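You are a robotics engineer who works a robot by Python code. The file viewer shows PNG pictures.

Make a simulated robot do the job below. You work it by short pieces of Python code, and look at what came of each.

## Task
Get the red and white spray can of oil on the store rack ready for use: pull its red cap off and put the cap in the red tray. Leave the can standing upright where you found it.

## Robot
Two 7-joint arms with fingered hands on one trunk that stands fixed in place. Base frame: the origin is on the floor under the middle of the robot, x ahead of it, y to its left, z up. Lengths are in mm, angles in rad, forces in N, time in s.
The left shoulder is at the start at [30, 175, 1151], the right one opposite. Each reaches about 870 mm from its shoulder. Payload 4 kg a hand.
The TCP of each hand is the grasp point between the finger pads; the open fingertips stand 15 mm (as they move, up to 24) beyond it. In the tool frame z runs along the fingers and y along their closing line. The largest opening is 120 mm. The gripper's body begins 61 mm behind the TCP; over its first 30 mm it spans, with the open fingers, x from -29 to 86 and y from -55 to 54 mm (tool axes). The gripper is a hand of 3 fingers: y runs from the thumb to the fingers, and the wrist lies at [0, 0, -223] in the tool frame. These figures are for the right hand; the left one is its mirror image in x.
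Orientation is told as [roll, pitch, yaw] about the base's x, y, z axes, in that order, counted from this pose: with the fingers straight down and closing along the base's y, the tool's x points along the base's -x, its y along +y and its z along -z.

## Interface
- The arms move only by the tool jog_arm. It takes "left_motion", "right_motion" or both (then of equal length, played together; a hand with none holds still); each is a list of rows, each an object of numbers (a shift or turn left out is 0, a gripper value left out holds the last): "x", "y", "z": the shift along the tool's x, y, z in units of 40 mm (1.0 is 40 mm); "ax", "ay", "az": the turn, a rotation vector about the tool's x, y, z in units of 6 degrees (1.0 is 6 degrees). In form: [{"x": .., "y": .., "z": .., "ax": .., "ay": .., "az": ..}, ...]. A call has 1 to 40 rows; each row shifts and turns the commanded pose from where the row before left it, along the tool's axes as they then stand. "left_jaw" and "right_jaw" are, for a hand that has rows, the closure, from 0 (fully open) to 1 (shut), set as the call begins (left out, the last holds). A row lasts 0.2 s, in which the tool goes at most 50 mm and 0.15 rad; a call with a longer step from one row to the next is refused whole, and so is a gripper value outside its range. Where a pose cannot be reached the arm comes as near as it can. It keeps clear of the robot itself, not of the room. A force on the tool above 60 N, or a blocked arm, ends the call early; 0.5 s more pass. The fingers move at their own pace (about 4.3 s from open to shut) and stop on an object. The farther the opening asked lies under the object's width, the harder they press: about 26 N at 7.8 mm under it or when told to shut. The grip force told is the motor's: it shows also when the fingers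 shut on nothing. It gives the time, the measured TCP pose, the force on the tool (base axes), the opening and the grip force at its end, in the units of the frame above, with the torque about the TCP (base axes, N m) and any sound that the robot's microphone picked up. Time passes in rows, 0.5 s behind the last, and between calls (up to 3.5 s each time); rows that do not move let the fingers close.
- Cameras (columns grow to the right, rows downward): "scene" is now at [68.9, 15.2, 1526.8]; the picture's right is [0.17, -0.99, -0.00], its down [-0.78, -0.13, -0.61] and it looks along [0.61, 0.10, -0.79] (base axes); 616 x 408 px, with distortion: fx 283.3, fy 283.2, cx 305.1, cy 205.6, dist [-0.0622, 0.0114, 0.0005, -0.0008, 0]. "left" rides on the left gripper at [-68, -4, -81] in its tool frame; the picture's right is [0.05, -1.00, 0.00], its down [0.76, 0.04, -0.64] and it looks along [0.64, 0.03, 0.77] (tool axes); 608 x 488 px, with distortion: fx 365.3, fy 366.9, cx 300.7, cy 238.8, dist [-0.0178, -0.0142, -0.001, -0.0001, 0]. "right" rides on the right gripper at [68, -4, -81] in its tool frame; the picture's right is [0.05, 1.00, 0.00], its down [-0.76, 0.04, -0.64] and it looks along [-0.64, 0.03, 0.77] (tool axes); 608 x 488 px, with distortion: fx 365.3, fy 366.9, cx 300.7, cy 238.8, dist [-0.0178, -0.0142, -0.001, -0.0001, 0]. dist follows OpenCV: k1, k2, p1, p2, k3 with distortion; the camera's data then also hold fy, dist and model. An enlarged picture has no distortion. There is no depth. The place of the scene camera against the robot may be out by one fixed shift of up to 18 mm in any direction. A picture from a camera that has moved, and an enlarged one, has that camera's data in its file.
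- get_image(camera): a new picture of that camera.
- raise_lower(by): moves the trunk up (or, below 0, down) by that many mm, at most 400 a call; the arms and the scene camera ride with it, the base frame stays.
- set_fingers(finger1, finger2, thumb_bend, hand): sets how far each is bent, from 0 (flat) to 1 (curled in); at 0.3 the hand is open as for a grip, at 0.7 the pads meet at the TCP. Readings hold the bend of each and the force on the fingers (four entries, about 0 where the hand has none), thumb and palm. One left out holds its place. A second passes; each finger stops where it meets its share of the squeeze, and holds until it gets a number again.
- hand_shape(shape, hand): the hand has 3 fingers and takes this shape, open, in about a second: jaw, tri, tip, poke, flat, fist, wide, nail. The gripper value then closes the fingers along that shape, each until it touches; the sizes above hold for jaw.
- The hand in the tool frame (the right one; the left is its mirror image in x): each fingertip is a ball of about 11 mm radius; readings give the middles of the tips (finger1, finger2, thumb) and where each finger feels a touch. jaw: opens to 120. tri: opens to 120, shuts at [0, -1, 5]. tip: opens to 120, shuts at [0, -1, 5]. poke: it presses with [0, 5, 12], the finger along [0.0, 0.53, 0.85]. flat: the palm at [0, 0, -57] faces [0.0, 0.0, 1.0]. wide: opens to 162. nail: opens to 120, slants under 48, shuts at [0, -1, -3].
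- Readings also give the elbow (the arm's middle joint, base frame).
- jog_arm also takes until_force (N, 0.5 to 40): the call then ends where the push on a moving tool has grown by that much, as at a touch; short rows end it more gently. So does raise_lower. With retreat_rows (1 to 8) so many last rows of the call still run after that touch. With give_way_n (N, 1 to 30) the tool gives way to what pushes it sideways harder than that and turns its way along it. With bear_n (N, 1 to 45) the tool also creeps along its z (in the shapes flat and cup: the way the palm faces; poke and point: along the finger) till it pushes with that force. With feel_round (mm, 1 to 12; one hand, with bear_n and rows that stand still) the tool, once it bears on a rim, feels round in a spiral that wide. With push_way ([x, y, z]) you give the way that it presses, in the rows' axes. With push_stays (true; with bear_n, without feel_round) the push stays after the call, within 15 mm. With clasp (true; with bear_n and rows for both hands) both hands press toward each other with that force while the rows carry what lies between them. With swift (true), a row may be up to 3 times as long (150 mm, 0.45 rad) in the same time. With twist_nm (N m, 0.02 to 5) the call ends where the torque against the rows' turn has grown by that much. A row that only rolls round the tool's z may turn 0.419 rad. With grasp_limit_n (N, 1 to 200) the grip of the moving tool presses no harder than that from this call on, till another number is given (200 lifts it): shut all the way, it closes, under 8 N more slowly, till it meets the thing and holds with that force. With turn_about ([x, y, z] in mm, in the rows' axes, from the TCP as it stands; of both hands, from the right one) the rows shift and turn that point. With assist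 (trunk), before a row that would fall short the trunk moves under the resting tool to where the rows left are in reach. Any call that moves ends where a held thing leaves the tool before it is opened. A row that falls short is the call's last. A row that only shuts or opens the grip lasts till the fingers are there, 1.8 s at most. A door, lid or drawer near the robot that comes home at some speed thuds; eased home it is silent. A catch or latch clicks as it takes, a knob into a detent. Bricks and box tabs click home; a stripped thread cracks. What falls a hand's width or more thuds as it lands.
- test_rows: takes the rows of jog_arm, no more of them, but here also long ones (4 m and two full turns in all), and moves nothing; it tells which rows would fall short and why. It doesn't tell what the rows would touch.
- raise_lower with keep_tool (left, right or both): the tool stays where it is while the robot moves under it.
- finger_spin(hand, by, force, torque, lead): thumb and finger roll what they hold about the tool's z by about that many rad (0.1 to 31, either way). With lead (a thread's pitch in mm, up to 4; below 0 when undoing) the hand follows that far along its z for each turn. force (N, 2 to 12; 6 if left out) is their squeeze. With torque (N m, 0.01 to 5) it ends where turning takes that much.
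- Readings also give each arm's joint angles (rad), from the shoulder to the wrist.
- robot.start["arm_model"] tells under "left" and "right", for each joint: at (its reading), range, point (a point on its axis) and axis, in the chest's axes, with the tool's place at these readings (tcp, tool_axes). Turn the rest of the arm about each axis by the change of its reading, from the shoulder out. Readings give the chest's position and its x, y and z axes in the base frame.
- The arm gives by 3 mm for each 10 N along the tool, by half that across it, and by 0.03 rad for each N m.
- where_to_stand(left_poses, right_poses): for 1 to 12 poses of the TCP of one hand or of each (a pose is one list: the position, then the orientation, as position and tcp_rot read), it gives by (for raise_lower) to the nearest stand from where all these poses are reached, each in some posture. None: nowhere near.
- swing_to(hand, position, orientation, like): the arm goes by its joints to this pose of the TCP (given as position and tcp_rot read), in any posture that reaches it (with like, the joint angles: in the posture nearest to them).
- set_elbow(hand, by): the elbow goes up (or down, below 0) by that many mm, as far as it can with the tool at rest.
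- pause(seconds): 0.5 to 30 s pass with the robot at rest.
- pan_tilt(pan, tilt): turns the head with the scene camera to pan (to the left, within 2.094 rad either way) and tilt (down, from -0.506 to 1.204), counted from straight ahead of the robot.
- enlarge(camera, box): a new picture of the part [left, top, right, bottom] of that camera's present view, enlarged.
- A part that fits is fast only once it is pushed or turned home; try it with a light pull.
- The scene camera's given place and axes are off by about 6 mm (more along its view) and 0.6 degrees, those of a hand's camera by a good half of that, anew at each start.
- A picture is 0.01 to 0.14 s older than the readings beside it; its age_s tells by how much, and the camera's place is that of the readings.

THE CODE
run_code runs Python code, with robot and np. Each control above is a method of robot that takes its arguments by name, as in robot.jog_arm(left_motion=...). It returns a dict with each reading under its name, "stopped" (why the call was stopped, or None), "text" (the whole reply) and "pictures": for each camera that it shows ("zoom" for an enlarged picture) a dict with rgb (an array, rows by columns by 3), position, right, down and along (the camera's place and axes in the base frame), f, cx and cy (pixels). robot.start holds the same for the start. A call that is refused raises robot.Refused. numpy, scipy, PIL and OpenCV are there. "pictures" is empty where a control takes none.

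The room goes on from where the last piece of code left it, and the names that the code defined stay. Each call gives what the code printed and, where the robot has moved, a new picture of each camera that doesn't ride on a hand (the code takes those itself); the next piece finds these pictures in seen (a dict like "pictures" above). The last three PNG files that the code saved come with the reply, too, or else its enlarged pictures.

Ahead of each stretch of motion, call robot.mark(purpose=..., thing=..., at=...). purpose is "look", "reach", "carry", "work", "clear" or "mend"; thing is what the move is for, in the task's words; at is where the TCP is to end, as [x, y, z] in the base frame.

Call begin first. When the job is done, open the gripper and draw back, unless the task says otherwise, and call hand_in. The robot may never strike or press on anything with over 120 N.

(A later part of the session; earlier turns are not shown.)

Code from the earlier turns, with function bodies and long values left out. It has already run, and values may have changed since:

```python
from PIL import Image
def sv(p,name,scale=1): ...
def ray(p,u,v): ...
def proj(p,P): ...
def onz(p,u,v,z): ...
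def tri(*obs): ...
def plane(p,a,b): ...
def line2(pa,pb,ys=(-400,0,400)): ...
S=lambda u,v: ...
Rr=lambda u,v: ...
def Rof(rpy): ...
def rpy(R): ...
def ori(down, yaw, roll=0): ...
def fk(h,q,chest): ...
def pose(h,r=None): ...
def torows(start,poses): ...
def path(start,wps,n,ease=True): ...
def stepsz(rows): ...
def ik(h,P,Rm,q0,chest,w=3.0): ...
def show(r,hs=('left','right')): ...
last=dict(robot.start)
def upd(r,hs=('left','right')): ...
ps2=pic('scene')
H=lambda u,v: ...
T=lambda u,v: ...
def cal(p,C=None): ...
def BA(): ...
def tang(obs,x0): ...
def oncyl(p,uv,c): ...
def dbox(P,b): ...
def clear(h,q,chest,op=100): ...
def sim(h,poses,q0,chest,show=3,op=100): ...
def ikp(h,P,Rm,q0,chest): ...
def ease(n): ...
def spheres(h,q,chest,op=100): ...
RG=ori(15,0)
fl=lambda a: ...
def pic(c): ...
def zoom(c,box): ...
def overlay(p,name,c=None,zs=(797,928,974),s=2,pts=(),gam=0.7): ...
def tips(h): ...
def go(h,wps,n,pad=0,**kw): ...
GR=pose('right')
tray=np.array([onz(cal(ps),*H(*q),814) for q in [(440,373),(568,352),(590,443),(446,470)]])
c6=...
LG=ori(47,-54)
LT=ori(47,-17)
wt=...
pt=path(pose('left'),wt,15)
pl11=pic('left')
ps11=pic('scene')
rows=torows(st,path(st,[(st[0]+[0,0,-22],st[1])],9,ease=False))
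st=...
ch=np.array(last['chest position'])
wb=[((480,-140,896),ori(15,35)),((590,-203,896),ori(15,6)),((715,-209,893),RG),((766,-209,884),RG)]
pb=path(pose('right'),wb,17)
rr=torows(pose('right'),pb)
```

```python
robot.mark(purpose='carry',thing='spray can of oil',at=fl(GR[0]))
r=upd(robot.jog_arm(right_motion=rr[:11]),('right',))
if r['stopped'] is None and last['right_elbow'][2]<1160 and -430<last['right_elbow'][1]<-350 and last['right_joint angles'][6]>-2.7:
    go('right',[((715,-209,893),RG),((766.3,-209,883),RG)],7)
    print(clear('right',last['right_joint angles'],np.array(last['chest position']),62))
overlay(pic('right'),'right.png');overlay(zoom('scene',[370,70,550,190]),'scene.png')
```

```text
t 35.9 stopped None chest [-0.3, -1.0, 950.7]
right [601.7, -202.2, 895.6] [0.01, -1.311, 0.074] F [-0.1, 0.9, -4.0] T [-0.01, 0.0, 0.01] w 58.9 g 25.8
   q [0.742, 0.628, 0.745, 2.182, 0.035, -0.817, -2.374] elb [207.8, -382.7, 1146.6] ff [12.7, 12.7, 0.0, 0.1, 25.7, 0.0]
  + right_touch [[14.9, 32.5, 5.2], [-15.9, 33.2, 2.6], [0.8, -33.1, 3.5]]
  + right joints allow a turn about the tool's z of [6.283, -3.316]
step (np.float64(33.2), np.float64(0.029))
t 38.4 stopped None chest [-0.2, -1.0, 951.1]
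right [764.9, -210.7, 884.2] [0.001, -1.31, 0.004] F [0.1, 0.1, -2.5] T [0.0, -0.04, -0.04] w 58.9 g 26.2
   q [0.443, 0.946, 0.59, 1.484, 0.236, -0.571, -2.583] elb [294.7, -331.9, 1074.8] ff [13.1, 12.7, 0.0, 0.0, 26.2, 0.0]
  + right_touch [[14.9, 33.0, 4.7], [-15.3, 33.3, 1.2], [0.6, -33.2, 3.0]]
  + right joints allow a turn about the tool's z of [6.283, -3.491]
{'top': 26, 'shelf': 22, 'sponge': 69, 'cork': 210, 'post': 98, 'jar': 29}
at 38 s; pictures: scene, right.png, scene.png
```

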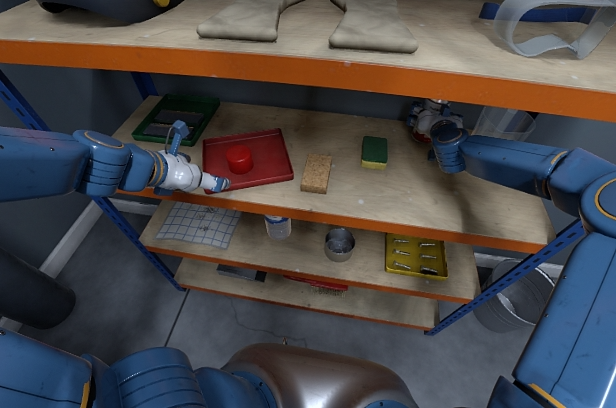

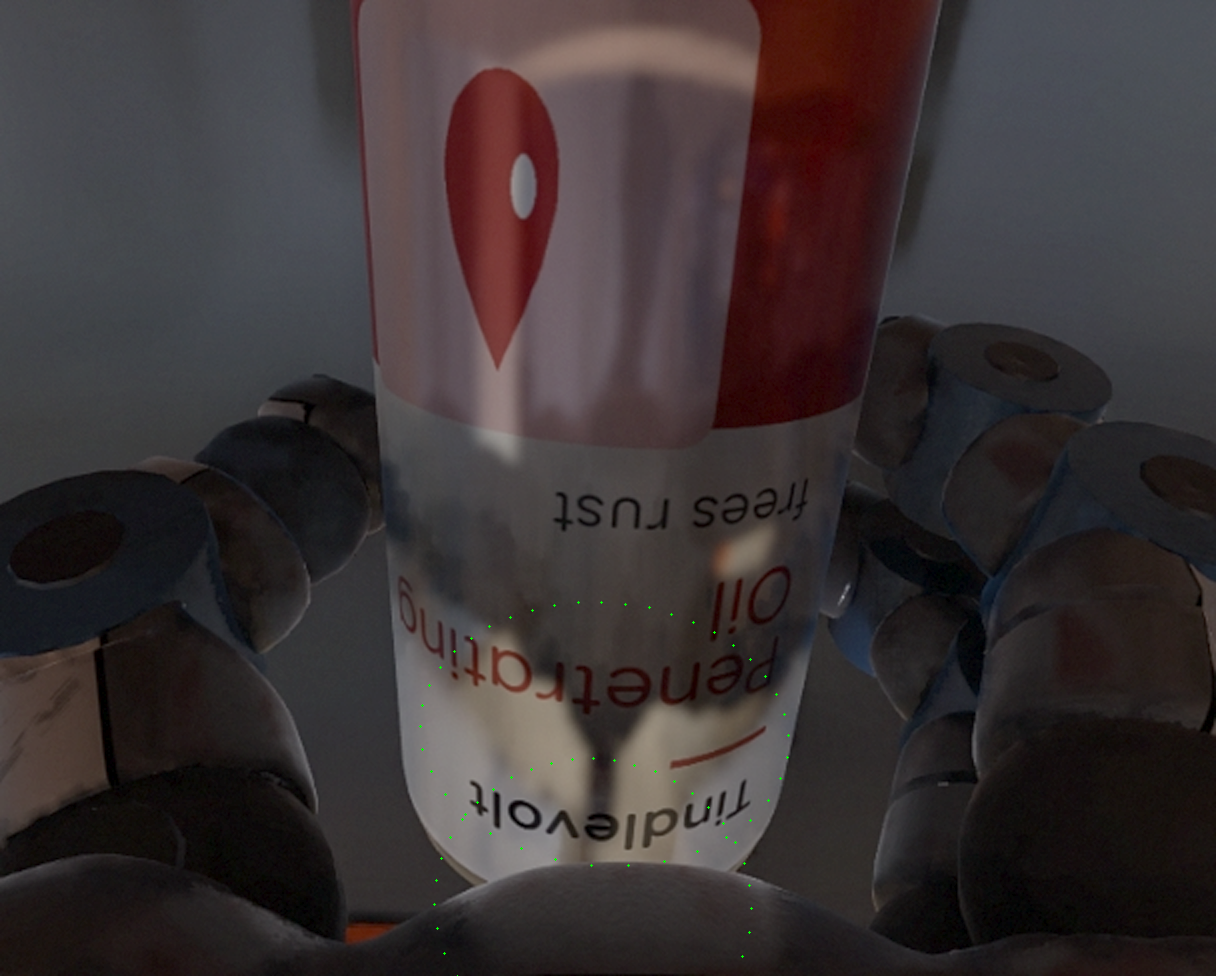

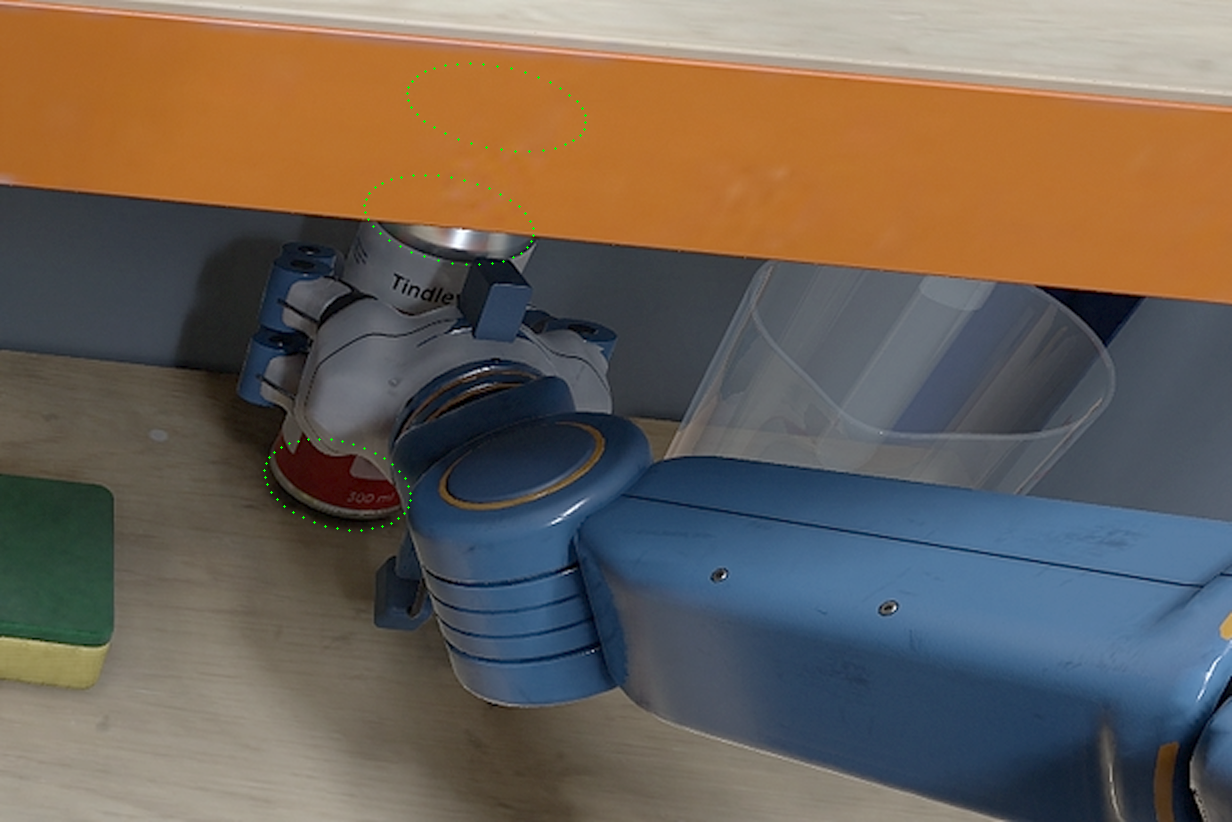

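```python
st=pose('right')
robot.mark(purpose='carry',thing='spray can of oil',at=fl(GR[0]))
rows=torows(st,path(st,[(st[0]+[1,1.5,-14],st[1])],7,ease=False))
r=upd(robot.jog_arm(right_motion=rows,until_force=3.0),('right',))
if r['stopped'] and 871<last['right_position'][2]<879 and last['right_contact_force'][2]>-1.5:
    robot.mark(purpose='clear',thing='spray can of oil',at=[540,-205,905])
    upd(robot.jog_arm(right_motion=[dict(x=0.0)],right_jaw=0.22),('right',))
    if last['right_gripper_width']>85:
        go('right',[((690,-209,886),RG),((540,-205,905),ori(24,0))],9)
    overlay(pic('right'),'right.png');zf=zoom('scene',[380,80,500,160]);overlay(zf,'z1.png')
    psf=pic('scene');Image.fromarray(np.vstack([ps2['rgb'][60:260],psf['rgb'][60:260]])).resize((1232,800),Image.LANCZOS).save('cmp.png')
```

```text
t 40.3 stopped stopped in row 7 (right hand): the force on the tool changed by as much as was asked; the commanded pose now lies on the row's line, as far along as the tool got chest [-0.3, -1.0, 951.1]
right [766.0, -210.2, 875.5] [-0.002, -1.31, 0.004] F [1.2, 0.4, -1.3] T [-0.02, 0.04, -0.04] w 58.9 g 26.2
   q [0.442, 0.962, 0.585, 1.48, 0.216, -0.578, -2.571] elb [301.4, -331.2, 1072.6] ff [13.7, 12.4, 0.1, 0.0, 26.5, 0.0]
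  + right_touch [[15.2, 32.4, 4.8], [-15.4, 31.5, 1.7], [0.1, -33.3, 2.9]]
  + right joints allow a turn about the tool's z of [6.283, -3.491]
  + stopped in row 7 (right hand) the force on the tool changed by as much as was asked; the commanded pose now lies on the row's line, as far along as the tool got
t 41.6 stopped None chest [-0.5, -1.0, 951.1]
right [765.8, -210.1, 875.8] [0.0, -1.311, 0.003] F [-0.7, 0.1, -0.1] T [0.0, -0.01, -0.02] w 94.1 g 0.1
   q [0.443, 0.962, 0.586, 1.482, 0.215, -0.579, -2.571] elb [301.4, -331.2, 1072.6] ff [0.2, 0.0, 0.1, 0.0, 0.0, 0.0]
  + left_mean force [-0.14, 0.08, -0.08]
  + right_mean force [0.03, 0.09, -0.56]
  + right joints allow a turn about the tool's z of [6.283, -3.491]
step (np.float64(38.0), np.float64(0.042))
t 43.9 stopped None chest [-0.6, -1.0, 951.1]
right [540.0, -205.5, 904.8] [-0.009, -1.148, 0.01] F [0.0, 0.3, -0.2] T [0.0, 0.01, 0.02] w 94.5 g 0.0
   q [0.682, 0.38, 0.719, 2.36, 0.344, -0.756, -2.386] elb [160.6, -347.5, 1205.6] ff [0.0, 0.0, 0.0, 0.1, 0.1, 0.0]
  + right joints allow a turn about the tool's z of [6.283, -3.316]
at 44 s; pictures: scene, right.png, z1.png, cmp.png
```

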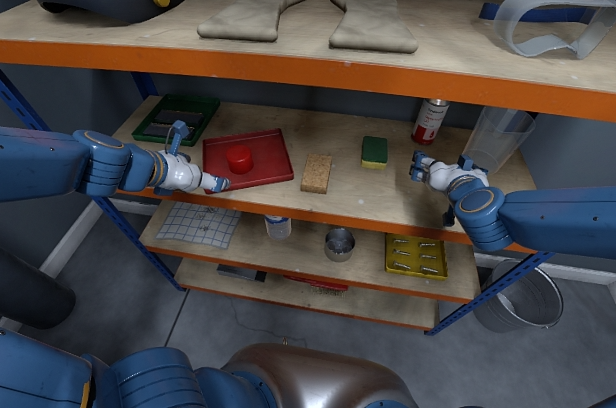

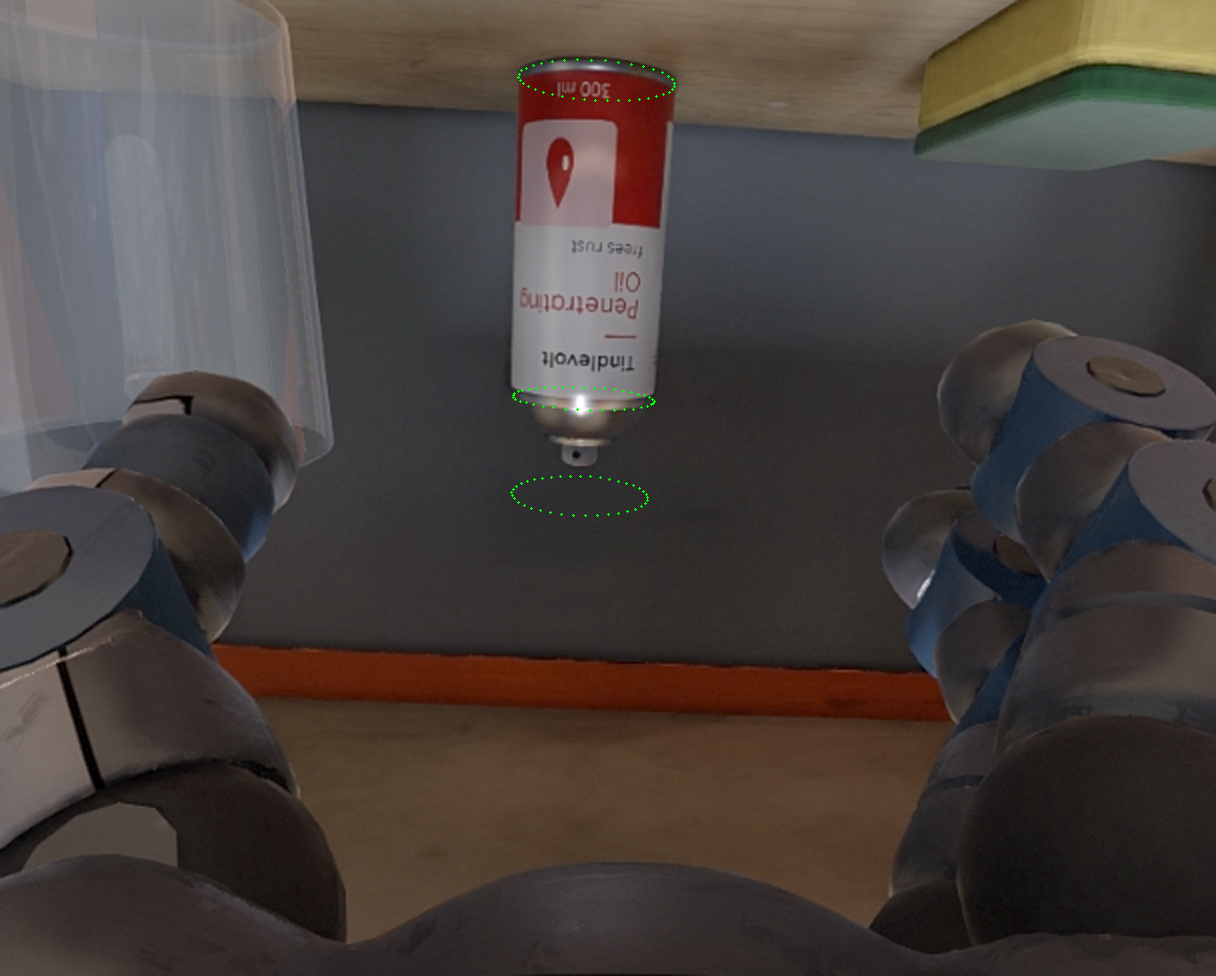

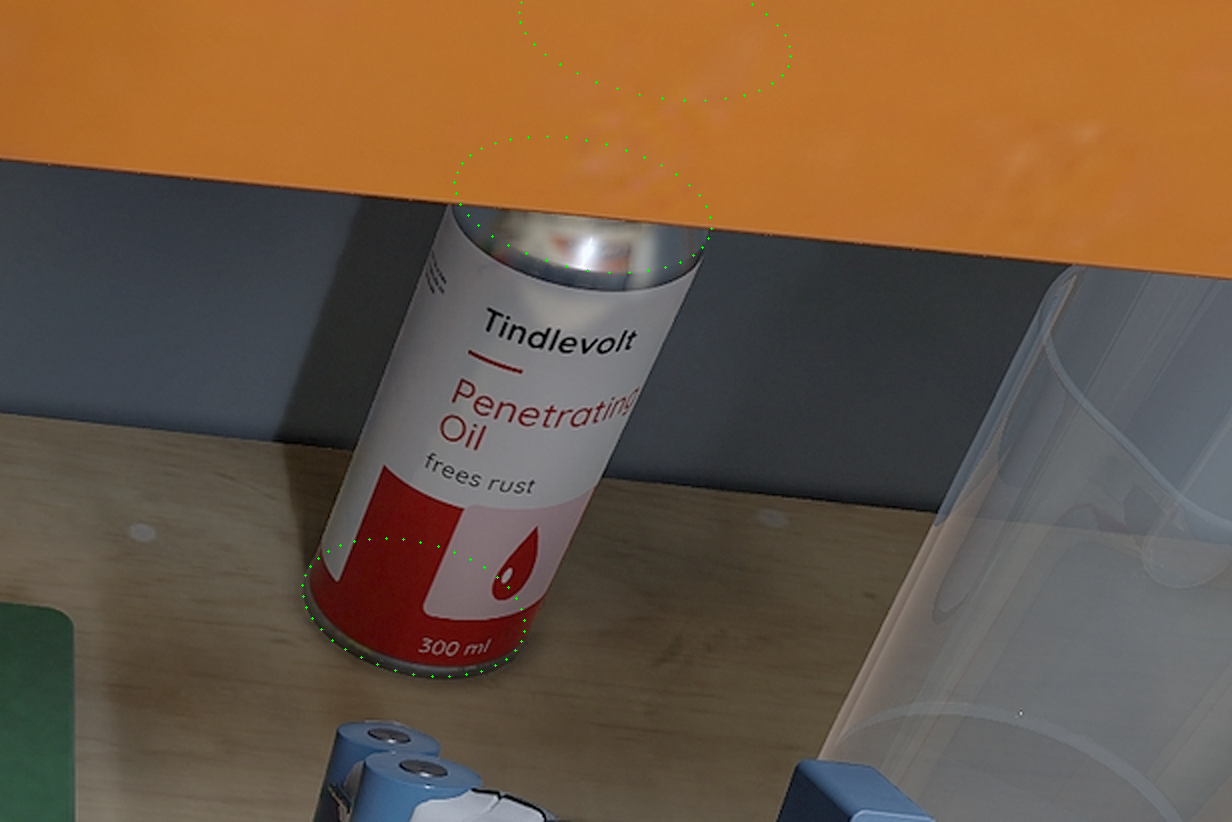

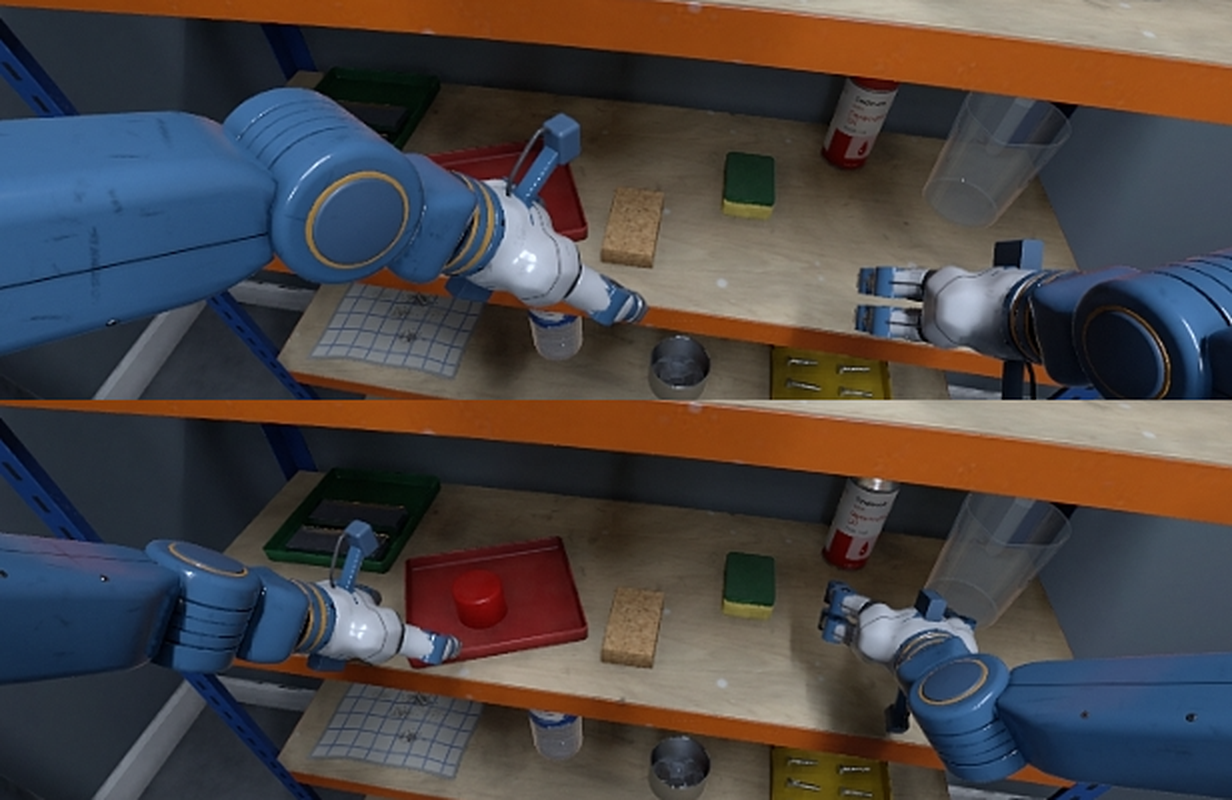

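Request:
hand_in()

```text
Handed in.
```

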